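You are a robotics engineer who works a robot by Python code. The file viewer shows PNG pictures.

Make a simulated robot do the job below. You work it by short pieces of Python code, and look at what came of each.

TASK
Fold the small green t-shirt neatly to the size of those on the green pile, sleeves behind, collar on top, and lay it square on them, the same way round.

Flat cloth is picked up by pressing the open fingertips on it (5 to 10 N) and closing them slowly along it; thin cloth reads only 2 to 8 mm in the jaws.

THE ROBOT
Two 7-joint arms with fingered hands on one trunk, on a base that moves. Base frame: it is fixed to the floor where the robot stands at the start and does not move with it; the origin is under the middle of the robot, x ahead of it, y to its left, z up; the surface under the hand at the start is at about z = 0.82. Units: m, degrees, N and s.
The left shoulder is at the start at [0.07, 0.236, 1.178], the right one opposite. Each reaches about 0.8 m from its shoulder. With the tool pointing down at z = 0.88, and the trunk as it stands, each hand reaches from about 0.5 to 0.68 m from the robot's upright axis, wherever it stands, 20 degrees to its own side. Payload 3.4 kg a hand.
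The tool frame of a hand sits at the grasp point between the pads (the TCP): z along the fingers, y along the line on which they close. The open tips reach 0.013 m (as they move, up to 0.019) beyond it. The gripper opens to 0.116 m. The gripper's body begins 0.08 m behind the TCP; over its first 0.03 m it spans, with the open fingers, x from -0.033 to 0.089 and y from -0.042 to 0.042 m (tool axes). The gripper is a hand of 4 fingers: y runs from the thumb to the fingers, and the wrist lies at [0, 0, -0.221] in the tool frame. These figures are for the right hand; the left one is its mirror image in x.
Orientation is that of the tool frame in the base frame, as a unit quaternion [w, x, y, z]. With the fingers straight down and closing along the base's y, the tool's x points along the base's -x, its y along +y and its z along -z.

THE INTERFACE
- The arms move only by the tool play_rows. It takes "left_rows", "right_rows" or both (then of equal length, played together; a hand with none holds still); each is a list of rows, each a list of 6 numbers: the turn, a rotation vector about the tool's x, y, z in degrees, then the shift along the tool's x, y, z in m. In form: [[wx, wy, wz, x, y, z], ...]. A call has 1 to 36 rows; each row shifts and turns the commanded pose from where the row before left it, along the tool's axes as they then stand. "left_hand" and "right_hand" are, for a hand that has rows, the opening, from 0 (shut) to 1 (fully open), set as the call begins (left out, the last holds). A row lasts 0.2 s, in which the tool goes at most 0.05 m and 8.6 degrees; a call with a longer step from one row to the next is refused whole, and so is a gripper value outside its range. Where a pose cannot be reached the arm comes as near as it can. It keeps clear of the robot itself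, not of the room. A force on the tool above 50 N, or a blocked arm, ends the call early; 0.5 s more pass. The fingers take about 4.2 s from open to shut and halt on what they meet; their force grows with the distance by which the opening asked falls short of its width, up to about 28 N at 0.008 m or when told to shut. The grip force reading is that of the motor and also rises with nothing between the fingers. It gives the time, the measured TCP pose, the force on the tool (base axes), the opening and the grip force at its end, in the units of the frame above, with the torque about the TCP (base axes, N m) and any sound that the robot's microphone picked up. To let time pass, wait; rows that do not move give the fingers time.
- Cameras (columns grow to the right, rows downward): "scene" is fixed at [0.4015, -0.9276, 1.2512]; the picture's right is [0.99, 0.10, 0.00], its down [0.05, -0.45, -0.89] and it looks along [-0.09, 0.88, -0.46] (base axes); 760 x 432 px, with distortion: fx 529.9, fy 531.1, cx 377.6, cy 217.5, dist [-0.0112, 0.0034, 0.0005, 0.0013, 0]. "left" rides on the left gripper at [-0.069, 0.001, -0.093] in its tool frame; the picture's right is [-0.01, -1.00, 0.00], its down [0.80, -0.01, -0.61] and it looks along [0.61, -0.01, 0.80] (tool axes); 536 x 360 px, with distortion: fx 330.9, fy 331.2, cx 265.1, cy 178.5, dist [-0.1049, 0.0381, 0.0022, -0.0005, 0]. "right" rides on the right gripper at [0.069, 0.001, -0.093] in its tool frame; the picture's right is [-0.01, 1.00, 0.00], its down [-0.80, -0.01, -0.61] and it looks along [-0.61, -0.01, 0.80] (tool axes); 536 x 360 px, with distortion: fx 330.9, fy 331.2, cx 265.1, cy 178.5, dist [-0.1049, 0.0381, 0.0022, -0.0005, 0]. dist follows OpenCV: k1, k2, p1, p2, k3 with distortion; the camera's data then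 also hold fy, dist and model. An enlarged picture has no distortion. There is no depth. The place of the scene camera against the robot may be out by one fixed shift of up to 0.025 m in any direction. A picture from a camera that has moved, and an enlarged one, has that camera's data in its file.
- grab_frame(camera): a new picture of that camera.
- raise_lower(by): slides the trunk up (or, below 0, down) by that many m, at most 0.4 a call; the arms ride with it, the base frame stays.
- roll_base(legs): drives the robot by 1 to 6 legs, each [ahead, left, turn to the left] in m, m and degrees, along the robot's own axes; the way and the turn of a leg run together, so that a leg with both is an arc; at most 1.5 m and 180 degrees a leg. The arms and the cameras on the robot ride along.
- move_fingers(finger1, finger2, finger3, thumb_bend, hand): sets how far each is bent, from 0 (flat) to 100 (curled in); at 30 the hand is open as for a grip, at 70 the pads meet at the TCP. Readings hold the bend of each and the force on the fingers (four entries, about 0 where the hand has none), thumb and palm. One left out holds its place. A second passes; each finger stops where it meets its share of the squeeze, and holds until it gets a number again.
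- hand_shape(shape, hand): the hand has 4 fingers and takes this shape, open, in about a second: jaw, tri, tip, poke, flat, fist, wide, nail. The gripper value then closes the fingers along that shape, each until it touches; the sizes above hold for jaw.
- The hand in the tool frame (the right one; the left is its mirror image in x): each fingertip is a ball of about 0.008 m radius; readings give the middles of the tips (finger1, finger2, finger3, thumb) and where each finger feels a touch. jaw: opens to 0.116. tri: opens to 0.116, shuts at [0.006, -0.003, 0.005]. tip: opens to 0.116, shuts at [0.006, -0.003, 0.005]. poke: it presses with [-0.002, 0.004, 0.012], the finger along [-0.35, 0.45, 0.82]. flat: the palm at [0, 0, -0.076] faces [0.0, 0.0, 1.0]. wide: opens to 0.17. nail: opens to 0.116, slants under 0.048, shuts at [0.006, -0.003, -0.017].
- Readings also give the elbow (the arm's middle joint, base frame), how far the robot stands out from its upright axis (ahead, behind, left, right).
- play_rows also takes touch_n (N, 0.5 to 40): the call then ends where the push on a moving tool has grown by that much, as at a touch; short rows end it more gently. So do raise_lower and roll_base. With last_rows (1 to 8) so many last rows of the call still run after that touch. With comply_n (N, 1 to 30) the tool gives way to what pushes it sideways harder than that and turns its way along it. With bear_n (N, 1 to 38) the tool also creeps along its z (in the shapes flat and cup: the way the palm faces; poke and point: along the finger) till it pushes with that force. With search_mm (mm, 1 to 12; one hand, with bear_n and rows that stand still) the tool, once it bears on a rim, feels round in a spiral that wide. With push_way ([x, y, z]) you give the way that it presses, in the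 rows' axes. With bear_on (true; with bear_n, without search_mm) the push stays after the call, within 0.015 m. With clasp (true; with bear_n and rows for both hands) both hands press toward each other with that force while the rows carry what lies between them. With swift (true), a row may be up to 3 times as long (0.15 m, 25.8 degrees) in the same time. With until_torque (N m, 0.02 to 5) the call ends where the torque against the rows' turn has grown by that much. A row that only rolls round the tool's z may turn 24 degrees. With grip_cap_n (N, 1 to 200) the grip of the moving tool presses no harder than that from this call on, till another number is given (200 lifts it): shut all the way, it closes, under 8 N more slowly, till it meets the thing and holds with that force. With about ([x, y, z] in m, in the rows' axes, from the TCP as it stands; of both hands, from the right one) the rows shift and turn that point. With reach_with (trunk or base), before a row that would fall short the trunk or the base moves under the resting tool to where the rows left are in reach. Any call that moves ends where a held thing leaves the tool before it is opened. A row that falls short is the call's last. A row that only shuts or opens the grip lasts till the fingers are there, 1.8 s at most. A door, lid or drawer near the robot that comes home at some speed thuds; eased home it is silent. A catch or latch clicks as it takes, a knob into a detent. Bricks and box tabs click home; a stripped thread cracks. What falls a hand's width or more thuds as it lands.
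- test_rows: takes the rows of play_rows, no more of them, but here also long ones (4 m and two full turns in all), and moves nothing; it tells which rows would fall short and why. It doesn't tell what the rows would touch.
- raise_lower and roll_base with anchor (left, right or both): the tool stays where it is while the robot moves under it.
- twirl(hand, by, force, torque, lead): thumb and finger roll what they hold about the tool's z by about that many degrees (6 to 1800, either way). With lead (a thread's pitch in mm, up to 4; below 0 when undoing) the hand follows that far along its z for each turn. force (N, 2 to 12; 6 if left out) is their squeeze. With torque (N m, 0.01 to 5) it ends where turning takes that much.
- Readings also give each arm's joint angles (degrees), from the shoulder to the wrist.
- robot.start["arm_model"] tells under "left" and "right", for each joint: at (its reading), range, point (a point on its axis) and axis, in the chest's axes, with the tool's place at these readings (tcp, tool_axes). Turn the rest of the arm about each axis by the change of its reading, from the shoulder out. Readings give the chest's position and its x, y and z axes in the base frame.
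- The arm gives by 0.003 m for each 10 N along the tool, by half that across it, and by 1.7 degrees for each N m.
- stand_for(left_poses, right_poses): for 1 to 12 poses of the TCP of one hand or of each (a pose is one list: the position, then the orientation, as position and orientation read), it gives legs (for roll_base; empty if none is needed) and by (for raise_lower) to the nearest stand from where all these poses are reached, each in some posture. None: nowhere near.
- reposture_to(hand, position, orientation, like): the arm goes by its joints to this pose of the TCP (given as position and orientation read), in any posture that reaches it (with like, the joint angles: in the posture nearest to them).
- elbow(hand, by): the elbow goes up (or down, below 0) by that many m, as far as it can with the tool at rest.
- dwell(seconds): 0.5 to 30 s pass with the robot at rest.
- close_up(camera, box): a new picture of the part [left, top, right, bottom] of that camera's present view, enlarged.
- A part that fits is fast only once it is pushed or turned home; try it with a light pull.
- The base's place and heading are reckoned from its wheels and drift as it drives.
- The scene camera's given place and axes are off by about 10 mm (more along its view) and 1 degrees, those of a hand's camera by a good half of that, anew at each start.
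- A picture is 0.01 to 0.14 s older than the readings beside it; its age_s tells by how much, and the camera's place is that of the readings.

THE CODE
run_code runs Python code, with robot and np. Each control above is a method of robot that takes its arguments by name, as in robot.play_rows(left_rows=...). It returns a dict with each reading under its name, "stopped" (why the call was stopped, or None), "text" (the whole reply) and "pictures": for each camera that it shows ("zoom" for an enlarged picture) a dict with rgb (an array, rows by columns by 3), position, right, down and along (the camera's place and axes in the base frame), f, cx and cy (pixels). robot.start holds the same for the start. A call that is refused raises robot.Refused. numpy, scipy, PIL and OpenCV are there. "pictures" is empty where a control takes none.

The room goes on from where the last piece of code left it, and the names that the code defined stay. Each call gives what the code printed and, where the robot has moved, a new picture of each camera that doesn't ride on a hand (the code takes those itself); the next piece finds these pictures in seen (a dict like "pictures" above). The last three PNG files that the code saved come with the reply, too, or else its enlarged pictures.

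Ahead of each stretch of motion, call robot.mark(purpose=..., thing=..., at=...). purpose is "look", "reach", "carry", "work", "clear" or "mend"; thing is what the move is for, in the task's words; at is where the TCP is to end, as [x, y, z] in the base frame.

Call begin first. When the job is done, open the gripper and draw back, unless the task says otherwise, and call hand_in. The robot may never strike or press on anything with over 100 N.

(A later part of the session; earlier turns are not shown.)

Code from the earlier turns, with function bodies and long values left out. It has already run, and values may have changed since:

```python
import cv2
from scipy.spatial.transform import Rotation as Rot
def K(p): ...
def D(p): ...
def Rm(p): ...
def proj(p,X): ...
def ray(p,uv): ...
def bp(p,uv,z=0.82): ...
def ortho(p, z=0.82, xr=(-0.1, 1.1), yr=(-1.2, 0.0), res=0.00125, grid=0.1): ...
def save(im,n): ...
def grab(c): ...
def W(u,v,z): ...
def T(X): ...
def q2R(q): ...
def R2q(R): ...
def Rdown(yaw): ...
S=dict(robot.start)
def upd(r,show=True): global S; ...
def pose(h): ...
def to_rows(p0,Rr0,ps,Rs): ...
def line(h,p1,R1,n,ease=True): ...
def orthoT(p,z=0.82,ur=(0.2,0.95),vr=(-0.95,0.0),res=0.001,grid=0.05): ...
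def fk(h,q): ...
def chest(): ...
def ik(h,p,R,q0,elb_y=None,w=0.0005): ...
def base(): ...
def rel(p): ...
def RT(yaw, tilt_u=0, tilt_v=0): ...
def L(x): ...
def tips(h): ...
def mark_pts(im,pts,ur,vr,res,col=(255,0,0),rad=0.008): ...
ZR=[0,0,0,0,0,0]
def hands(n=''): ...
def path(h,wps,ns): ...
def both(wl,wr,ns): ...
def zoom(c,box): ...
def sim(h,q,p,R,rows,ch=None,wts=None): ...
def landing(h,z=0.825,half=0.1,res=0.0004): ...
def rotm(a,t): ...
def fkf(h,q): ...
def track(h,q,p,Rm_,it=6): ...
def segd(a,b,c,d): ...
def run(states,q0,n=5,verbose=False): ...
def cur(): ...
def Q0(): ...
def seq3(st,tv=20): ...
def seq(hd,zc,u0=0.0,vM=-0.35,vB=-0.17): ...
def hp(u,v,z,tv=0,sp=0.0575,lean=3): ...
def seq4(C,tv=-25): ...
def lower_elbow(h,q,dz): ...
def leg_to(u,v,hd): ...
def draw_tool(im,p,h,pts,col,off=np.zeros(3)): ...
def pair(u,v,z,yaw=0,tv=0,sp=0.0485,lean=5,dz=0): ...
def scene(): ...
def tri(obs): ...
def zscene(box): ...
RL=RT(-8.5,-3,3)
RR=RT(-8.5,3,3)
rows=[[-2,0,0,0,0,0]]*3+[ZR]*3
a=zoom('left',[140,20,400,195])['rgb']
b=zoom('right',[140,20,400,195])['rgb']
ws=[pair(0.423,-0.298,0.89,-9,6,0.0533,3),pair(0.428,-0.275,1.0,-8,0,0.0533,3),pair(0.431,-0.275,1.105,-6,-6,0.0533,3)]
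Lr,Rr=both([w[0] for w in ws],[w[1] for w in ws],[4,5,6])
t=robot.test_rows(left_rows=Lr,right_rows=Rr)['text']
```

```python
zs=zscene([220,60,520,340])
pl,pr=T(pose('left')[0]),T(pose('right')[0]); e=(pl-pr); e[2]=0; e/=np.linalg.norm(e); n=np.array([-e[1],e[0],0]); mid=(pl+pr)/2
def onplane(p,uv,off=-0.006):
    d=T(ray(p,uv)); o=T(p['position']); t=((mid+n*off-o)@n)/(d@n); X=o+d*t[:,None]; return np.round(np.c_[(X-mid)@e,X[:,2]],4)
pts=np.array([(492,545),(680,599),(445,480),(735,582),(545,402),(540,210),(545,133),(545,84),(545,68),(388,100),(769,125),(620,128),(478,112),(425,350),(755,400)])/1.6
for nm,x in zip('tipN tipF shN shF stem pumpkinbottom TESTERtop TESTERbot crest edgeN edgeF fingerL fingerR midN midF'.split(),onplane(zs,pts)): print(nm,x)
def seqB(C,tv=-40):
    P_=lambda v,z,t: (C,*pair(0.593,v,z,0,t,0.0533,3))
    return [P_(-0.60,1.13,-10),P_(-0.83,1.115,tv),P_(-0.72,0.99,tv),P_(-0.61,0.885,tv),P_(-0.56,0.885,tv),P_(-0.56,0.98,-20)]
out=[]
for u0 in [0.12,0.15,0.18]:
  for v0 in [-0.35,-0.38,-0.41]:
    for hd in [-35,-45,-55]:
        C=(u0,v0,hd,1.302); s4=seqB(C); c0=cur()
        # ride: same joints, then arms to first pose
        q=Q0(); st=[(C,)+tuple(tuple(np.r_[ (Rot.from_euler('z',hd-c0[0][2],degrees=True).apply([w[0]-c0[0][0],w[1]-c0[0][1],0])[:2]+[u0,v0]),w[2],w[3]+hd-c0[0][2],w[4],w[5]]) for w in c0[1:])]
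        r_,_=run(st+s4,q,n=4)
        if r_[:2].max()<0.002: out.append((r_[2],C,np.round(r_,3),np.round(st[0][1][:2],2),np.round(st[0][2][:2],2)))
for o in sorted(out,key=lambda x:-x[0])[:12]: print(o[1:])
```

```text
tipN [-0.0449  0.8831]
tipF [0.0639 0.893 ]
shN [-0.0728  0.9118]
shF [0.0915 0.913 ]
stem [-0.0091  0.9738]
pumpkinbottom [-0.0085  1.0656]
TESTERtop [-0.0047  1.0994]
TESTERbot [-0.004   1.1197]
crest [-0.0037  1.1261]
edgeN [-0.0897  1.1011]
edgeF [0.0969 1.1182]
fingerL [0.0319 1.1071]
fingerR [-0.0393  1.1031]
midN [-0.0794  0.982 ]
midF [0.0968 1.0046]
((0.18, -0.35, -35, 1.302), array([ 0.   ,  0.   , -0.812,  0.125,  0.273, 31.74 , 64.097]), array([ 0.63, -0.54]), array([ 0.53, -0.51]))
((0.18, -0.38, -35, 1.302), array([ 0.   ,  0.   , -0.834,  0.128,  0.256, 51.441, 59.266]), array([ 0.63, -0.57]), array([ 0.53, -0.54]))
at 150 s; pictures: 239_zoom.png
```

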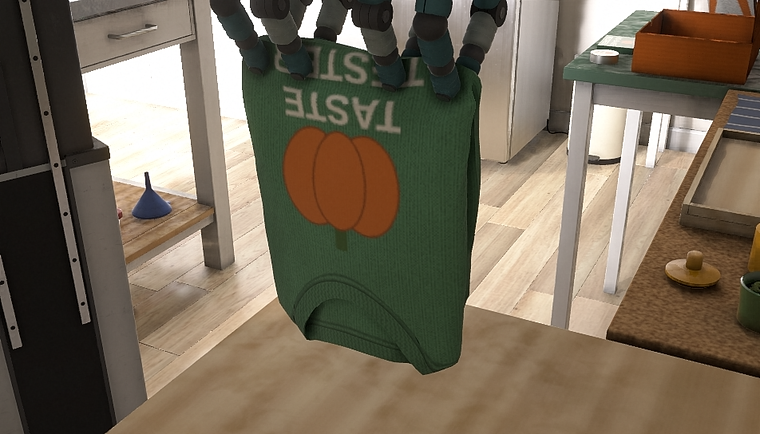

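```python
def ridden(C):
    c0=cur(); u0,v0,hd,zc=C
    return (C,)+tuple(tuple(np.r_[(Rot.from_euler('z',hd-c0[0][2],degrees=True).apply([w[0]-c0[0][0],w[1]-c0[0][1],0])[:2]+[u0,v0]),w[2],w[3]+hd-c0[0][2],w[4],w[5]]) for w in c0[1:])
out=[]
for u0 in [0.13,0.18]:
  for v0 in [-0.35,-0.39]:
    for hd in [-35,-45,-55]:
      for zc in [1.302,1.37]:
        for tv in [-25,-35]:
          for low in [0,1]:
            C=(u0,v0,hd,zc); s4=seqB(C,tv)
            r0,q=run([ridden(C),s4[0]],Q0(),n=4)
            if low: q['right']=lower_elbow('right',q['right'],-0.15)
            r_,_=run(s4,q,n=3)
            if max(r0[:2].max(),r_[:2].max())<0.002: out.append((min(r_[2],r0[2]),C,tv,low,np.round(r_,3),round(r0[2],3)))
for o in sorted(out,key=lambda x:-x[0])[:16]: print(o[1:])
C=(0.17,-0.37,-45,1.302); print(run([ridden(C)]+seqB(C,-30),Q0(),verbose=True)[0])
```

```text
((0.18, -0.35, -45, 1.37), -25, 1, array([ 0.   ,  0.   , -0.762,  0.126,  0.228, 29.235, 45.322]), np.float64(-0.738))
((0.18, -0.35, -45, 1.302), -35, 1, array([ 0.   ,  0.   , -0.776,  0.13 ,  0.232, 53.709, 55.169]), np.float64(-0.739))
((0.18, -0.35, -45, 1.302), -25, 1, array([ 0.   ,  0.   , -0.778,  0.127,  0.26 , 32.09 , 62.634]), np.float64(-0.739))
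((0.18, -0.35, -45, 1.302), -35, 0, array([ 0.   ,  0.   , -0.779,  0.13 ,  0.235, 53.709, 55.059]), np.float64(-0.739))
((0.18, -0.35, -45, 1.37), -25, 0, array([ 0.   ,  0.   , -0.781,  0.126,  0.233, 29.235, 45.379]), np.float64(-0.738))
((0.18, -0.35, -45, 1.302), -25, 0, array([ 0.   ,  0.   , -0.784,  0.127,  0.268, 32.09 , 62.638]), np.float64(-0.739))
((0.18, -0.39, -45, 1.302), -25, 1, array([ 0.   ,  0.   , -0.813,  0.13 ,  0.242, 56.704, 58.405]), np.float64(-0.774))
((0.18, -0.39, -45, 1.302), -25, 0, array([ 0.   ,  0.   , -0.818,  0.13 ,  0.24 , 56.704, 58.45 ]), np.float64(-0.774))
((0.18, -0.39, -35, 1.37), -35, 1, array([ 0.   ,  0.   , -0.836,  0.128,  0.226, 45.659, 43.898]), np.float64(-0.781))
((0.18, -0.39, -35, 1.37), -25, 1, array([ 0.001,  0.   , -0.84 ,  0.119,  0.254, 13.646, 56.284]), np.float64(-0.781))
((0.18, -0.39, -35, 1.37), -35, 0, array([ 0.   ,  0.   , -0.843,  0.128,  0.223, 45.659, 43.81 ]), np.float64(-0.781))
((0.18, -0.39, -35, 1.302), -35, 1, array([ 0.   ,  0.   , -0.845,  0.129,  0.261, 48.8  , 62.722]), np.float64(-0.779))
((0.18, -0.39, -35, 1.302), -35, 0, array([ 0.   ,  0.   , -0.846,  0.129,  0.263, 48.8  , 62.724]), np.float64(-0.779))
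((0.18, -0.39, -35, 1.302), -25, 1, array([ 0.   ,  0.   , -0.851,  0.122,  0.282, 20.451, 71.079]), np.float64(-0.779))
((0.18, -0.39, -35, 1.37), -25, 0, array([ 0.001,  0.   , -0.852,  0.119,  0.262, 13.646, 56.289]), np.float64(-0.781))
((0.18, -0.39, -35, 1.302), -25, 0, array([ 0.   ,  0.   , -0.853,  0.122,  0.286, 20.451, 71.081]), np.float64(-0.779))
[ 0.     0.    -0.734  0.13   0.336 99.835 80.352] [ 95.  49. -88. 100. -84.  85.   6.] [  86.   -6.  -78.   80. -106.  105.  128.] [ 0.66 -0.26  1.32] [ 0.28 -0.73  1.29]
[ 0.     0.    -0.792  0.13   0.377 52.827 74.336] [ 88.  13. -85.  53. -88.  63.  -7.] [  90.   10.  -89.   74. -120.   97.  106.] [ 0.6  -0.42  1.3 ] [ 0.23 -0.79  1.3 ]
[ 0.     0.    -0.749  0.13   0.336 84.397 75.535] [ 76.  37. -92.  84. -98.  49.   2.] [  77.   -1.  -97.   76. -127.   94.  124.] [ 0.65 -0.31  1.25] [ 0.26 -0.75  1.24]
[ 0.     0.    -0.656  0.13   0.266 95.133 57.632] [  65.   52.  -99.   95. -107.   34.    1.] [  63.  -19. -106.   58. -133.   89.  132.] [ 0.65 -0.23  1.22] [ 0.29 -0.66  1.18]
[  0.      0.016  -0.625   0.135   0.241 102.854  55.714] [  64.   62. -100.  103. -108.   32.   -0.] [  52.  -23.  -96.   56. -149.   96.  130.] [ 0.64 -0.19  1.23] [ 0.28 -0.62  1.15]
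[  0.      0.     -0.665   0.13    0.271 110.581  72.572] [  77.   63.  -95.  111. -100.   56.    3.] [  59.  -17.  -83.   73. -140.  105.  127.] [ 0.65 -0.19  1.27] [ 0.28 -0.67  1.18]
[ 0.00021667  0.01568295 -0.79188995  0.12631089  0.24143017 52.8267884  54.38438711]
at 150 s; pictures: none, as the robot has not moved
```

```python
def seqB2(C,t1=-55,t2=-28):
    P_=lambda v,z,t: (C,*pair(0.59,v,z,0,t,0.0533,3))
    return [P_(-0.64,1.115,-25),P_(-0.80,1.105,t1),P_(-0.835,1.075,t1),P_(-0.72,0.975,(t1+t2)/2),P_(-0.61,0.885,t2),P_(-0.565,0.885,t2+8),P_(-0.565,0.98,-15)]
for C in [(0.17,-0.365,-42,1.302),(0.18,-0.365,-45,1.302),(0.16,-0.355,-42,1.302),(0.15,-0.35,-42,1.302),(0.15,-0.35,-40,1.302),(0.14,-0.34,-42,1.302)]:
    for t1 in [-45,-55]:
        print(C,t1,np.round(run([ridden(C)]+seqB2(C,t1),Q0(),n=4)[0],3))
C=(0.16,-0.355,-42,1.302); run([ridden(C)]+seqB2(C),Q0(),verbose=True); print(np.round(ridden(C)[1],3),np.round(ridden(C)[2],3))
```

```text
(0.17, -0.365, -42, 1.302) -45 [ 0.     0.    -0.789  0.127  0.282 60.325 64.819]
(0.17, -0.365, -42, 1.302) -55 [ 0.     0.    -0.775  0.127  0.283 67.396 64.818]
(0.18, -0.365, -45, 1.302) -45 [ 0.     0.    -0.783  0.126  0.276 68.322 64.667]
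(0.18, -0.365, -45, 1.302) -55 [ 0.     0.    -0.77   0.126  0.277 74.574 64.666]
(0.16, -0.355, -42, 1.302) -45 [ 0.     0.    -0.774  0.127  0.281 53.316 61.396]
(0.16, -0.355, -42, 1.302) -55 [ 0.     0.    -0.762  0.127  0.282 61.356 61.396]
(0.15, -0.35, -42, 1.302) -45 [ 0.     0.    -0.763  0.127  0.277 47.694 57.317]
(0.15, -0.35, -42, 1.302) -55 [ 0.     0.    -0.751  0.127  0.278 56.669 57.315]
(0.15, -0.35, -40, 1.302) -45 [ 0.     0.    -0.772  0.127  0.286 41.778 60.518]
(0.15, -0.35, -40, 1.302) -55 [ 0.     0.    -0.759  0.127  0.286 52.078 60.517]
(0.14, -0.34, -42, 1.302) -45 [ 0.     0.    -0.748  0.125  0.275 37.613 53.091]
(0.14, -0.34, -42, 1.302) -55 [ 0.     0.    -0.735  0.127  0.275 49.021 53.09 ]
[ 0.     0.    -0.729  0.13   0.348 95.494 82.377] [ 89.  44. -86.  95. -89.  68.   2.] [  89.   -2.  -87.   82. -113.  107.  128.] [ 0.64 -0.24  1.3 ] [ 0.28 -0.73  1.3 ]
[ 0.     0.    -0.754  0.13   0.365 75.258 80.183] [ 76.  27. -82.  75. -95.  34.  -6.] [  93.    4. -106.   80. -132.  104.  122.] [ 0.62 -0.32  1.25] [ 0.26 -0.75  1.31]
[ 0.     0.    -0.762  0.13   0.367 61.356 76.698] [ 74.  18. -81.  61. -92.  32. -15.] [  90.    7. -109.   77. -135.   98.  121.] [ 0.6  -0.36  1.23] [ 0.26 -0.76  1.29]
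[ 0.     0.    -0.721  0.13   0.331 80.008 72.927] [ 70.  34. -90.  80. -99.  35.  -5.] [  78.   -3. -106.   73. -131.   96.  129.] [ 0.63 -0.28  1.22] [ 0.28 -0.72  1.24]
[ 0.     0.    -0.664  0.13   0.286 86.996 61.394] [  66.   44.  -96.   87. -103.   39.   -3.] [  66.  -13. -106.   61. -130.   87.  133.] [ 0.63 -0.23  1.21] [ 0.29 -0.66  1.19]
[ 0.     0.    -0.658  0.13   0.282 92.127 62.668] [  68.   48.  -98.   92. -103.   47.   -2.] [  64.  -14. -102.   63. -127.   85.  133.] [ 0.63 -0.21  1.22] [ 0.29 -0.66  1.19]
[ 0.     0.    -0.696  0.13   0.312 99.612 76.711] [ 79.  50. -95. 100. -97.  63.   2.] [  73.   -8.  -92.   77. -120.   94.  133.] [ 0.64 -0.21  1.26] [ 0.29 -0.7   1.22]
[  0.588  -0.597   1.103 -24.182  -3.144  -6.075] [  0.49   -0.554   1.101 -23.917   2.71   -6.467]
at 150 s; pictures: none, as the robot has not moved
```

```python
robot.mark(purpose='carry',thing='small green t-shirt',at=L(W(0.585,-0.597,1.10)))
l1=leg_to(0.02,-0.345,-42)
d=Rot.from_euler('z',42,degrees=True).apply([0.135,-0.01,0]); l2=[float(d[0]),float(d[1]),0.0]
print(l1,l2)
r=upd(robot.roll_base(legs=[l1,l2])); print(np.round(cur()[0],3))
P31=hands()
ims=[orthoT(P31[c],z=0.85,ur=(0.42,0.78),vr=(-0.95,-0.50),res=0.0008,grid=0.02) for c in ['left','right']]
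save(np.concatenate(ims,1),'pile.png')
```

```text
[0.10284504855300887, -0.13015838548935788, -18.0] [0.10701585750303681, 0.08290118360367192, 0.0]
t 153.2 stopped None
  left uvz [ 0.5743 -0.6054  1.103 ] yaw/tilt [-25.2   2.5  -6.4] F [-0.4 -0.1 -0.7] open 0.0 grip 28.2 elb [ 0.635 -0.283  1.314] j [93, 37, -90, 98, -84, 86, -11]
  right uvz [ 0.4775 -0.5615  1.1012] yaw/tilt [-24.2  -3.4  -6.2] F [-0.3  0.1 -1.2] open 0.0 grip 28.0 elb [ 0.261 -0.741  1.256] j [79, 1, -77, 96, -105, 108, 163]
  base [0.0195, -0.3864, -63.8] out [0.57, 0.26, 0.44, 0.29] chest z 1.3021
[  0.157  -0.354 -42.8     1.302]
at 154 s; pictures: scene, hands.png, pile.png
```

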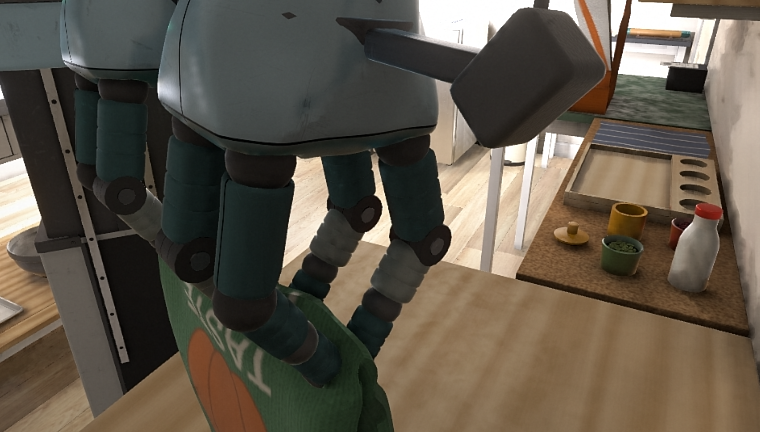

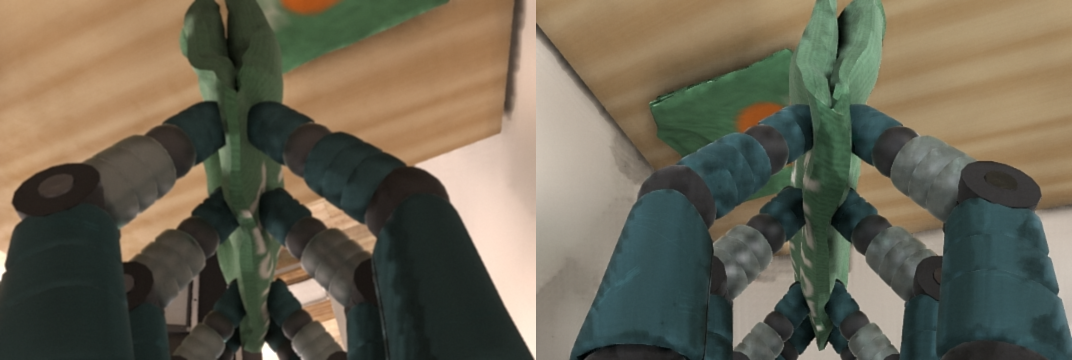

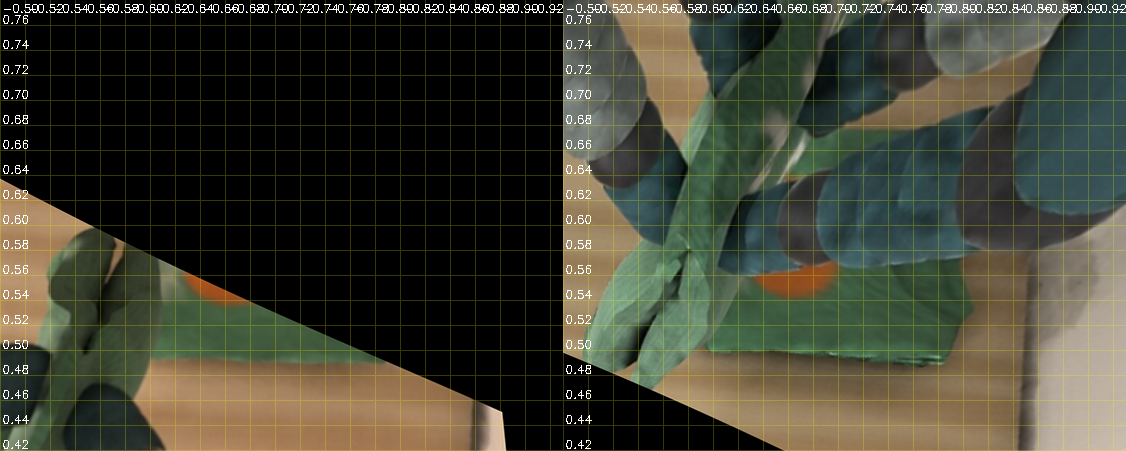

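```python
robot.mark(purpose='carry',thing='small green t-shirt',at=L(W(0.633,-0.64,1.115)))
ws=[pair(0.555,-0.612,1.112,-12,-15,0.0533,3),pair(0.58,-0.64,1.118,-1.5,-25,0.0533,3)]
Lr,Rr=both([w[0] for w in ws],[w[1] for w in ws],[4,4])
t=robot.test_rows(left_rows=Lr,right_rows=Rr)['text']; print(t.split('left fingertips')[0])
o=sim('right',S['right_joint angles'],*pose('right'),Rr); ev=min(e[1] for q,e in o); print('elbow v',ev)
if t.startswith('every row') and ev>-0.78:
    r=upd(robot.play_rows(left_rows=Lr,right_rows=Rr))
    P32=hands()
    ims=[orthoT(P32[c],z=0.85,ur=(0.42,0.78),vr=(-0.95,-0.50),res=0.0008,grid=0.05) for c in ['left','right']]
    save(np.concatenate(ims,1),'pile.png')
```

```text
every row is in reach

elbow v -0.7430131879589992
t 156.4 stopped None
  left uvz [ 0.6341 -0.6414  1.118 ] yaw/tilt [ -2.6   2.1 -25.3] F [-0.8 -0.8 -1.2] open 0.0 grip 27.9 elb [ 0.64  -0.242  1.301] j [89, 46, -86, 98, -89, 68, 3]
  right uvz [ 0.5274 -0.6385  1.1183] yaw/tilt [ -0.3  -3.2 -25. ] F [ 0.1  0.5 -0.2] open 0.0 grip 28.5 elb [ 0.271 -0.729  1.331] j [97, -2, -93, 84, -104, 102, 132]
  base [0.0195, -0.3864, -63.8] out [0.6, 0.26, 0.48, 0.29] chest z 1.3016
at 157 s; pictures: scene, hands.png, pile.png
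```

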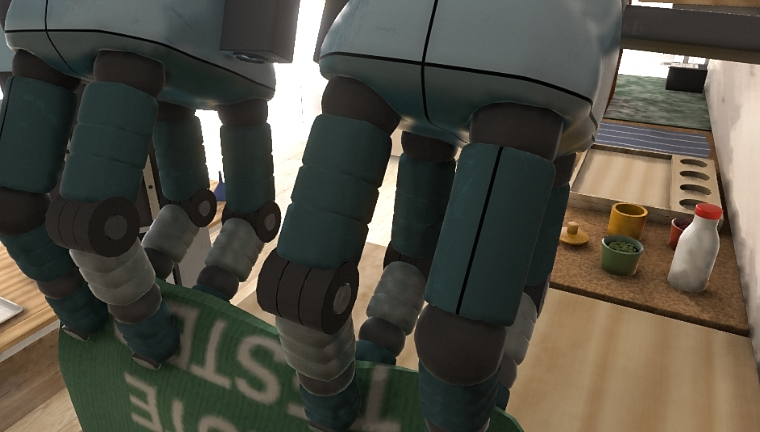

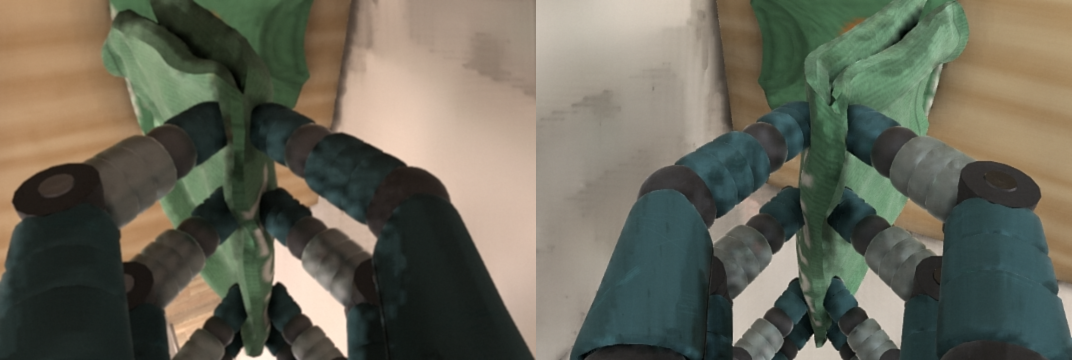

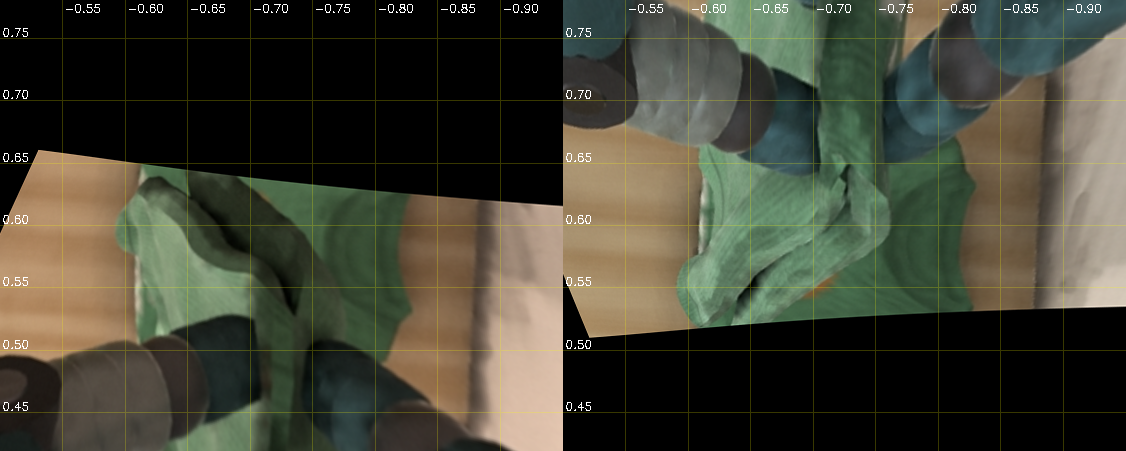

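```python
robot.mark(purpose='carry',thing='small green t-shirt',at=L(W(0.631,-0.625,0.885)))
P_=lambda v,z,t,u=0.578: pair(u,v,z,-1.0,t,0.0533,3)
ws=[P_(-0.78,1.112,-50),P_(-0.847,1.088,-55),P_(-0.826,1.055,-53),P_(-0.74,0.975,-44),P_(-0.668,0.915,-35)]
Lr,Rr=both([w[0] for w in ws],[w[1] for w in ws],[8,7,5,8,7])
t=robot.test_rows(left_rows=Lr,right_rows=Rr)['text']; print(t.split('left fingertips')[0])
o=sim('right',S['right_joint angles'],*pose('right'),Rr); ev=min(e[1] for q,e in o); print('elbow v',ev)
if t.startswith('every row') and ev>-0.80:
    r=upd(robot.play_rows(left_rows=Lr,right_rows=Rr))
    P33=hands()
    ims=[orthoT(P33[c],z=0.86,ur=(0.42,0.78),vr=(-0.95,-0.50),res=0.0008,grid=0.05) for c in ['left','right']]
    save(np.concatenate(ims,1),'pile.png')
```

```text
every row is in reach

elbow v -0.7640706286652503
t 165.1 stopped None
  left uvz [ 0.6312 -0.6676  0.9141] yaw/tilt [ -2.3   1.8 -34.9] F [-1.  -1.2 -1.6] open 0.0 grip 28.0 elb [ 0.622 -0.256  1.208] j [66, 40, -93, 86, -106, 35, -1]
  right uvz [ 0.5254 -0.6667  0.9141] yaw/tilt [  1.2  -3.1 -35.2] F [ 0.3  0.1 -0.2] open 0.0 grip 28.1 elb [ 0.281 -0.694  1.224] j [75, -10, -114, 69, -125, 88, 137]
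  base [0.0195, -0.3864, -63.8] out [0.6, 0.26, 0.46, 0.3] chest z 1.3021
at 165 s; pictures: scene, hands.png, pile.png
```

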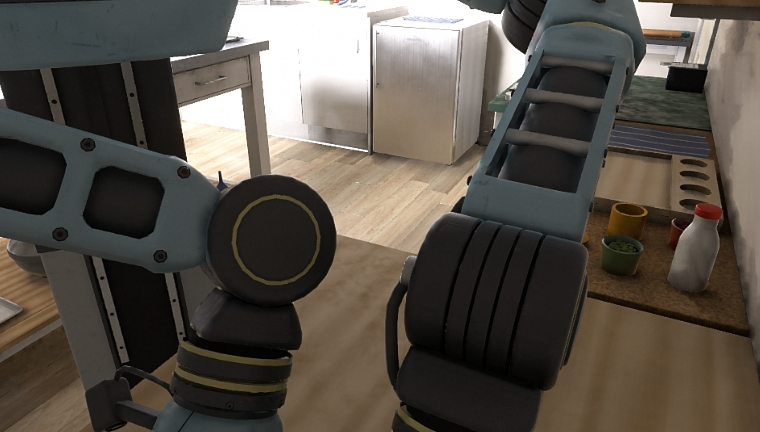

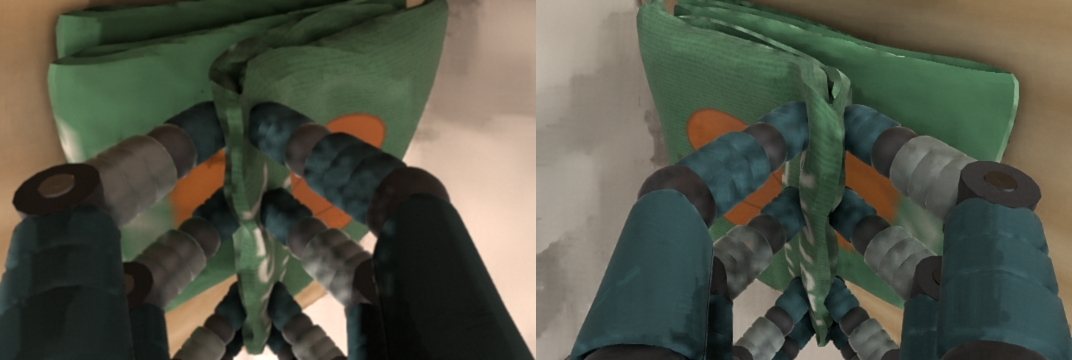

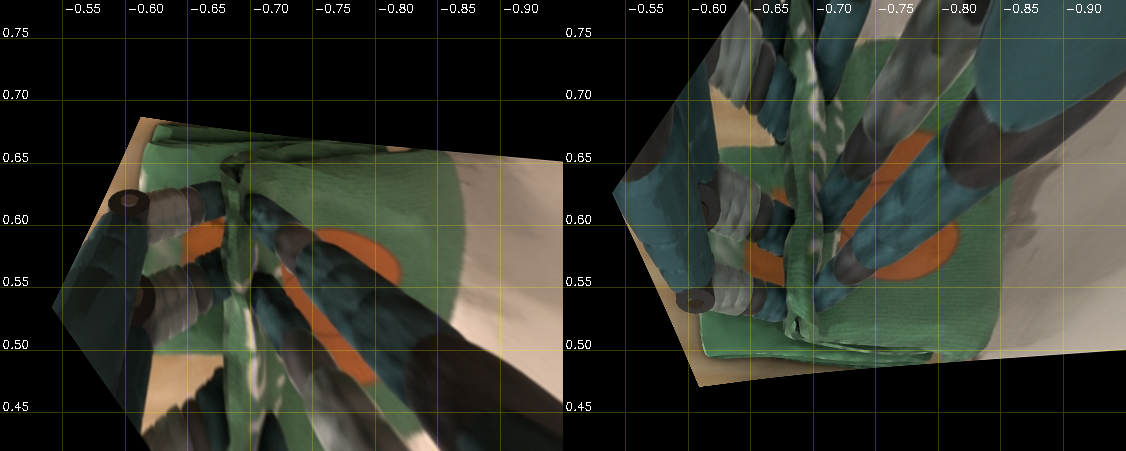

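```python
ws=[P_(-0.64,0.897,-33,0.579),P_(-0.62,0.882,-32,0.579)]
Lr,Rr=both([w[0] for w in ws],[w[1] for w in ws],[4,5])
t=robot.test_rows(left_rows=Lr,right_rows=Rr)['text']; print(t.split('left fingertips')[0])
if t.startswith('every row'):
    r=upd(robot.play_rows(left_rows=Lr,right_rows=Rr))
    P34=hands()
    ims=[orthoT(P34[c],z=0.872,ur=(0.42,0.78),vr=(-0.95,-0.50),res=0.0008,grid=0.05) for c in ['left','right']]
    save(np.concatenate(ims,1),'pile.png')
    a=zoom('left',[200,0,536,226])['rgb']; b=zoom('right',[0,0,336,226])['rgb']; save(np.concatenate([a,b],1),'z2.png')
```

```text
every row is in reach

t 170.1 stopped None
  left uvz [ 0.6318 -0.6226  0.8846] yaw/tilt [ -2.5   2.1 -32.5] F [-2.1 -4.1  4.3] open 0.0 grip 27.7 elb [ 0.622 -0.228  1.203] j [63, 45, -95, 89, -106, 34, -3]
  right uvz [ 0.5248 -0.6204  0.884 ] yaw/tilt [  0.7  -3.2 -31.9] F [ 0.9 -3.7  5.3] open 0.0 grip 28.0 elb [ 0.287 -0.662  1.203] j [70, -16, -114, 62, -126, 86, 138]
  base [0.0195, -0.3865, -63.8] out [0.57, 0.26, 0.48, 0.3] chest z 1.3022
at 171 s; pictures: scene, hands.png, pile.png, z2.png
```

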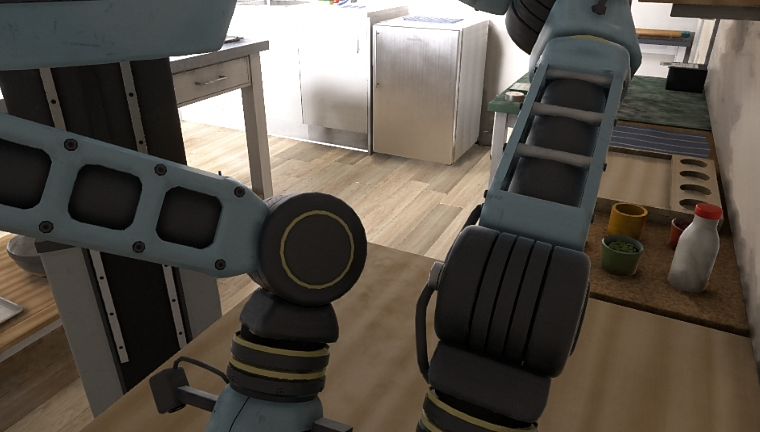

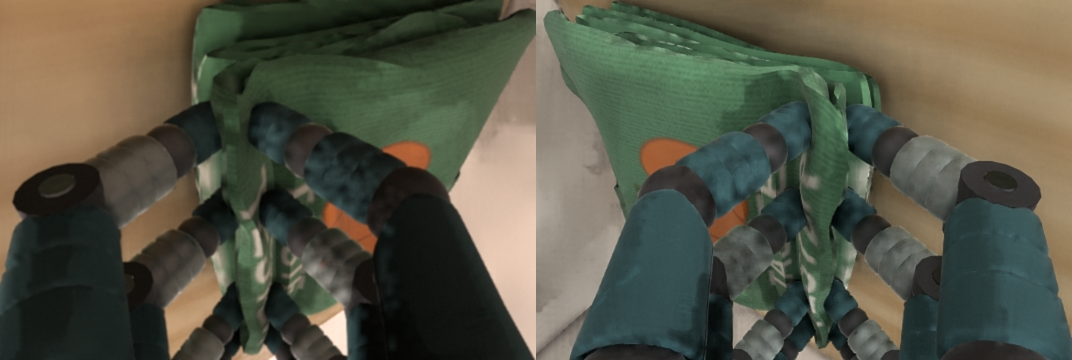

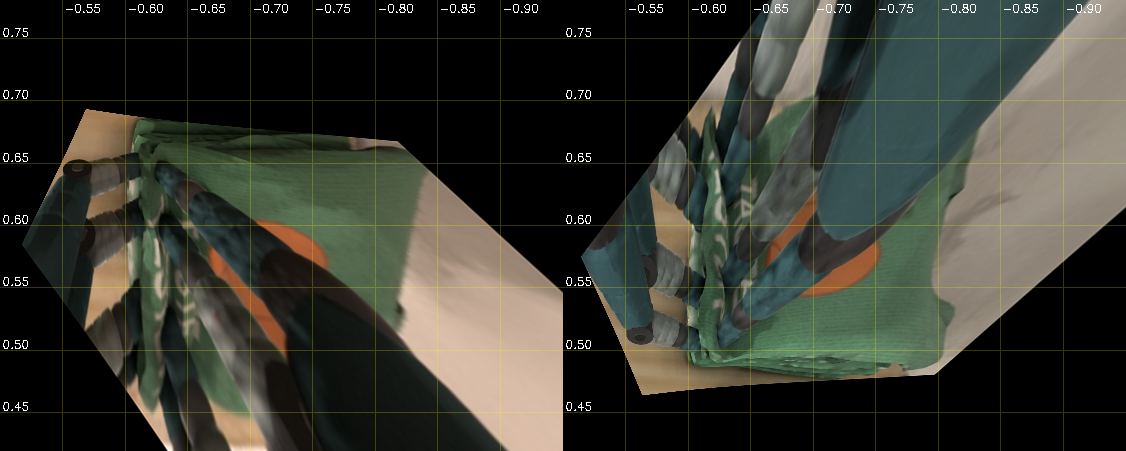

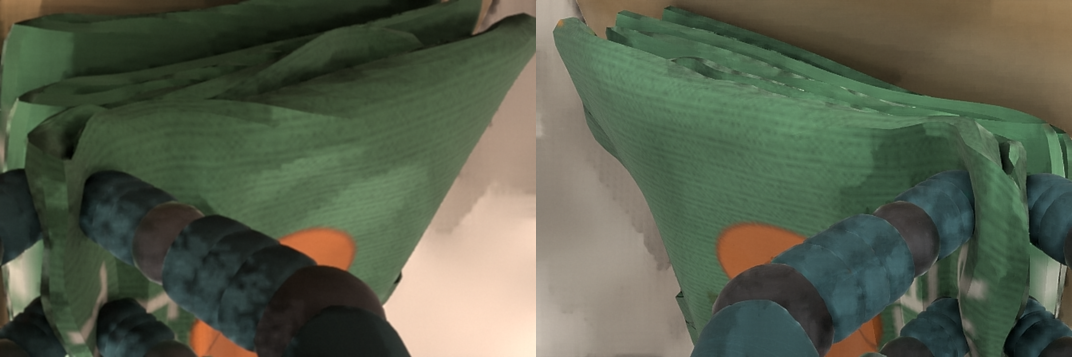

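```python
robot.mark(purpose='clear',thing='small green t-shirt',at=L(W(0.632,-0.606,0.895)))
ws=[P_(-0.621,0.889,-28,0.579),P_(-0.616,0.892,-20,0.579),P_(-0.607,0.894,-14,0.579)]
Lr,Rr=both([w[0] for w in ws],[w[1] for w in ws],[2,4,4])
t=robot.test_rows(left_rows=Lr,right_rows=Rr)['text']; print(t.split('left fingertips')[0])
if t.startswith('every row'):
    r=upd(robot.play_rows(left_rows=Lr+[ZR]*2,right_rows=Rr+[ZR]*2,left_hand=0.28,right_hand=0.28))
    P35=hands()
    ims=[orthoT(P35[c],z=0.878,ur=(0.42,0.78),vr=(-0.95,-0.50),res=0.0008,grid=0.05) for c in ['left','right']]
    save(np.concatenate(ims,1),'pile.png'); print(T(tips('left')),T(tips('right')))
```

```text
every row is in reach

t 174.0 stopped None
  left uvz [ 0.6329 -0.6065  0.8918] yaw/tilt [ -1.7   2.8 -13.7] F [ 0.3 -0.6 -0.6] open 0.0211 grip 0.4 elb [ 0.625 -0.27   1.22 ] j [70, 38, -97, 84, -101, 56, -1]
  right uvz [ 0.5268 -0.6048  0.8928] yaw/tilt [ -0.3  -3.2 -13.8] F [-1.  -0.4  0.4] open 0.0329 grip 0.0 elb [ 0.269 -0.706  1.208] j [71, -6, -105, 70, -118, 79, 132]
  base [0.0195, -0.3864, -63.8] out [0.59, 0.26, 0.45, 0.29] chest z 1.3021
[[ 0.65178069 -0.59388024  0.88326618]
 [ 0.61437446 -0.59206071  0.88532361]
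 [ 0.61388214 -0.62229906  0.89215442]
 [ 0.65018789 -0.62632602  0.89151691]] [[ 0.50854197 -0.58211456  0.88169617]
 [ 0.5463855  -0.58128878  0.8838607 ]
 [ 0.5453469  -0.63028091  0.89564641]
 [ 0.50784359 -0.62960228  0.89292417]]
at 174 s; pictures: scene, hands.png, pile.png
```

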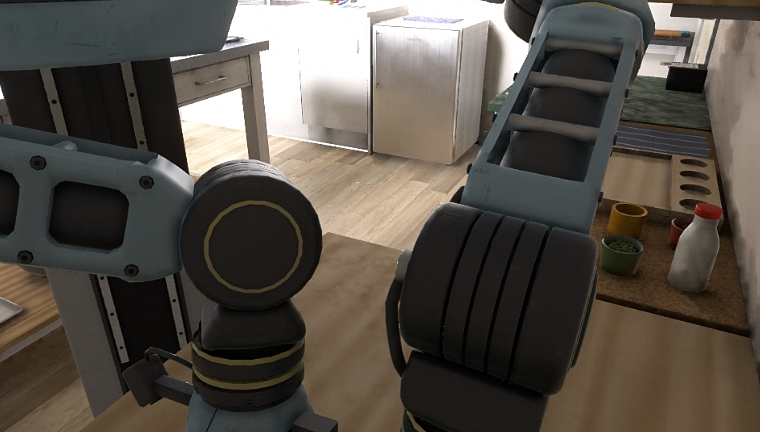

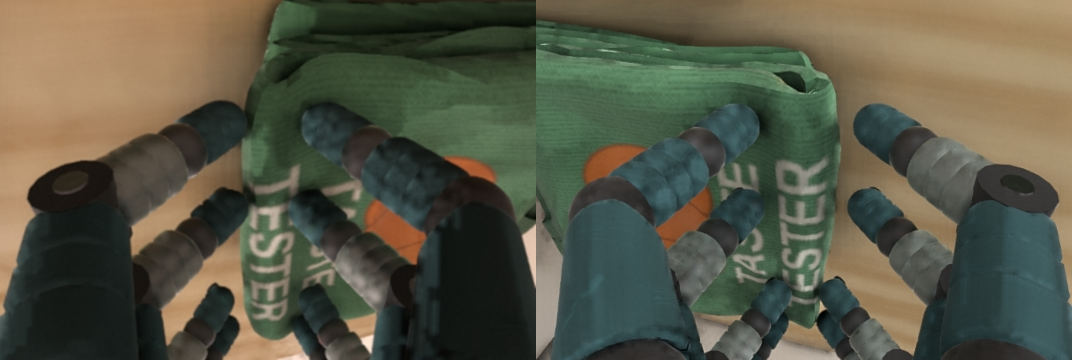

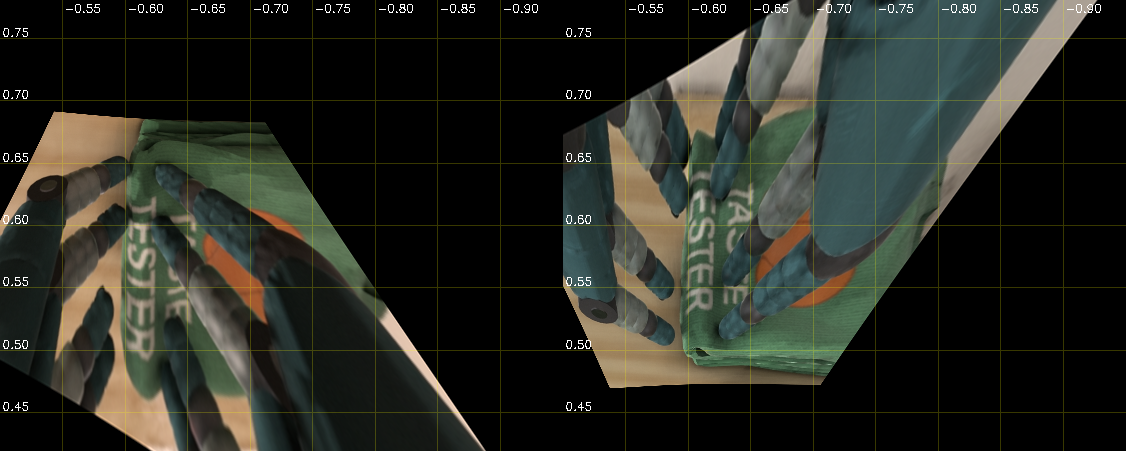

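```python
robot.mark(purpose='clear',thing='small green t-shirt',at=L(W(0.62,-0.59,1.07)))
wl=[(0.636,-0.60,0.935,0,-3,-12),(0.645,-0.585,1.01,30,0,-6),(0.61,-0.595,1.07,70,0,0)]
wr=[(0.52,-0.60,0.935,-1,3,-12),(0.46,-0.63,1.0,-1,0,-10),(0.42,-0.67,1.04,-2,-2,-8)]
Lr,Rr=both(wl,wr,[3,6,7])
t=robot.test_rows(left_rows=Lr,right_rows=Rr)['text']; print(t.split('left fingertips')[0])
o=sim('right',S['right_joint angles'],*pose('right'),Rr); ev=min(e[1] for q,e in o); print('elbow v',ev)
print(np.round(run([cur()]+[(cur()[0],a,b) for a,b in zip(wl,wr)],Q0())[0],3))
```

```text
every row is in reach

elbow v -0.8154331984361072
[ 0.     0.    -0.813  0.131  0.317 83.619 71.294]
at 174 s; pictures: scene
```

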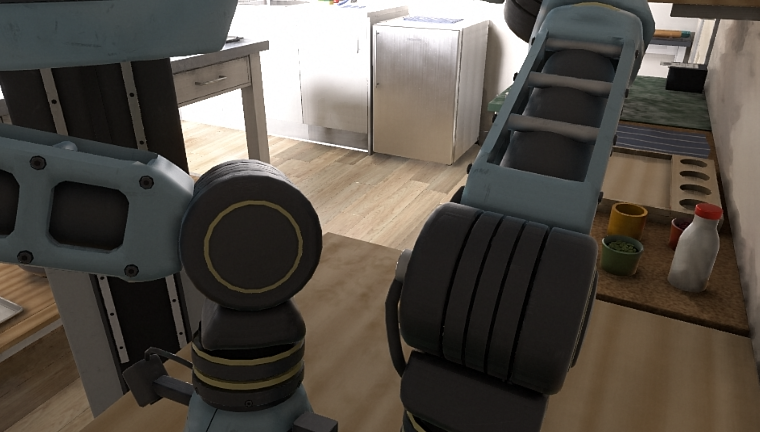

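```python
wr=[(0.52,-0.60,0.935,-1,3,-14),(0.47,-0.605,0.99,-1,1,-17),(0.44,-0.62,1.03,-2,0,-20)]
Lr,Rr=both(wl,wr,[3,6,7])
t=robot.test_rows(left_rows=Lr,right_rows=Rr)['text']; print(t.split('left fingertips')[0])
o=sim('right',S['right_joint angles'],*pose('right'),Rr); ev=min(e[1] for q,e in o); print('elbow v',ev)
if t.startswith('every row') and ev>-0.785:
    r=upd(robot.play_rows(left_rows=Lr,right_rows=Rr,left_hand=1.0,right_hand=1.0))
    P36=hands()
    ims=[orthoT(P36[c],z=0.88,ur=(0.42,0.78),vr=(-0.95,-0.50),res=0.0008,grid=0.05) for c in ['left','right']]
    save(np.concatenate(ims,1),'pile.png')
```

```text
every row is in reach

elbow v -0.7709890399358176
t 177.8 stopped None
  left uvz [ 0.6095 -0.5954  1.0698] yaw/tilt [70.2 -0.1  0.3] F [ 0.4  0.  -0.1] open 0.1156 grip 0.0 elb [ 0.634 -0.29   1.3  ] j [90, 36, -91, 93, -90, 89, 81]
  right uvz [ 0.4395 -0.6203  1.0305] yaw/tilt [ -1.8  -0.9 -19.9] F [-0.6  0.5 -0.1] open 0.1149 grip 0.1 elb [ 0.238 -0.771  1.279] j [86, 9, -98, 105, -108, 99, 146]
  base [0.0195, -0.3864, -63.8] out [0.58, 0.26, 0.44, 0.3] chest z 1.3012
at 178 s; pictures: scene, hands.png, pile.png
```

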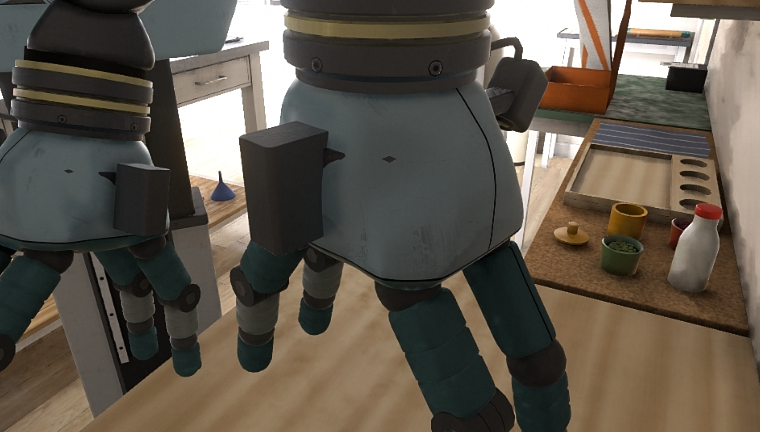

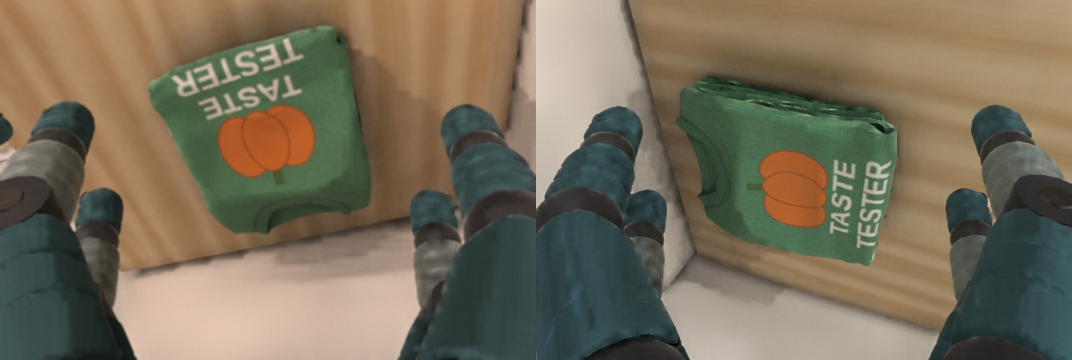

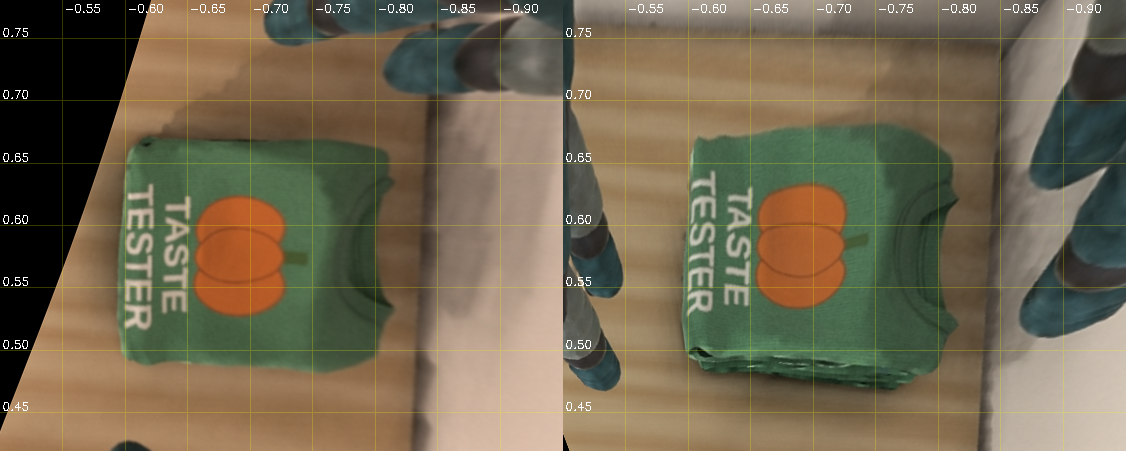

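```python
zl=zoom('left',[110,5,420,255]); zr=zoom('right',[110,55,400,285])
save(cv2.resize(zl['rgb'],None,fx=2,fy=2,interpolation=cv2.INTER_CUBIC),'z1.png'); save(cv2.resize(zr['rgb'],None,fx=2,fy=2,interpolation=cv2.INTER_CUBIC),'z2.png')
zz=zoom('right',[130,60,380,150]); save(cv2.resize(zz['rgb'],None,fx=2,fy=2,interpolation=cv2.INTER_CUBIC),'z3.png')
```

```text
at 178 s; pictures: z1.png, z2.png, z3.png
```

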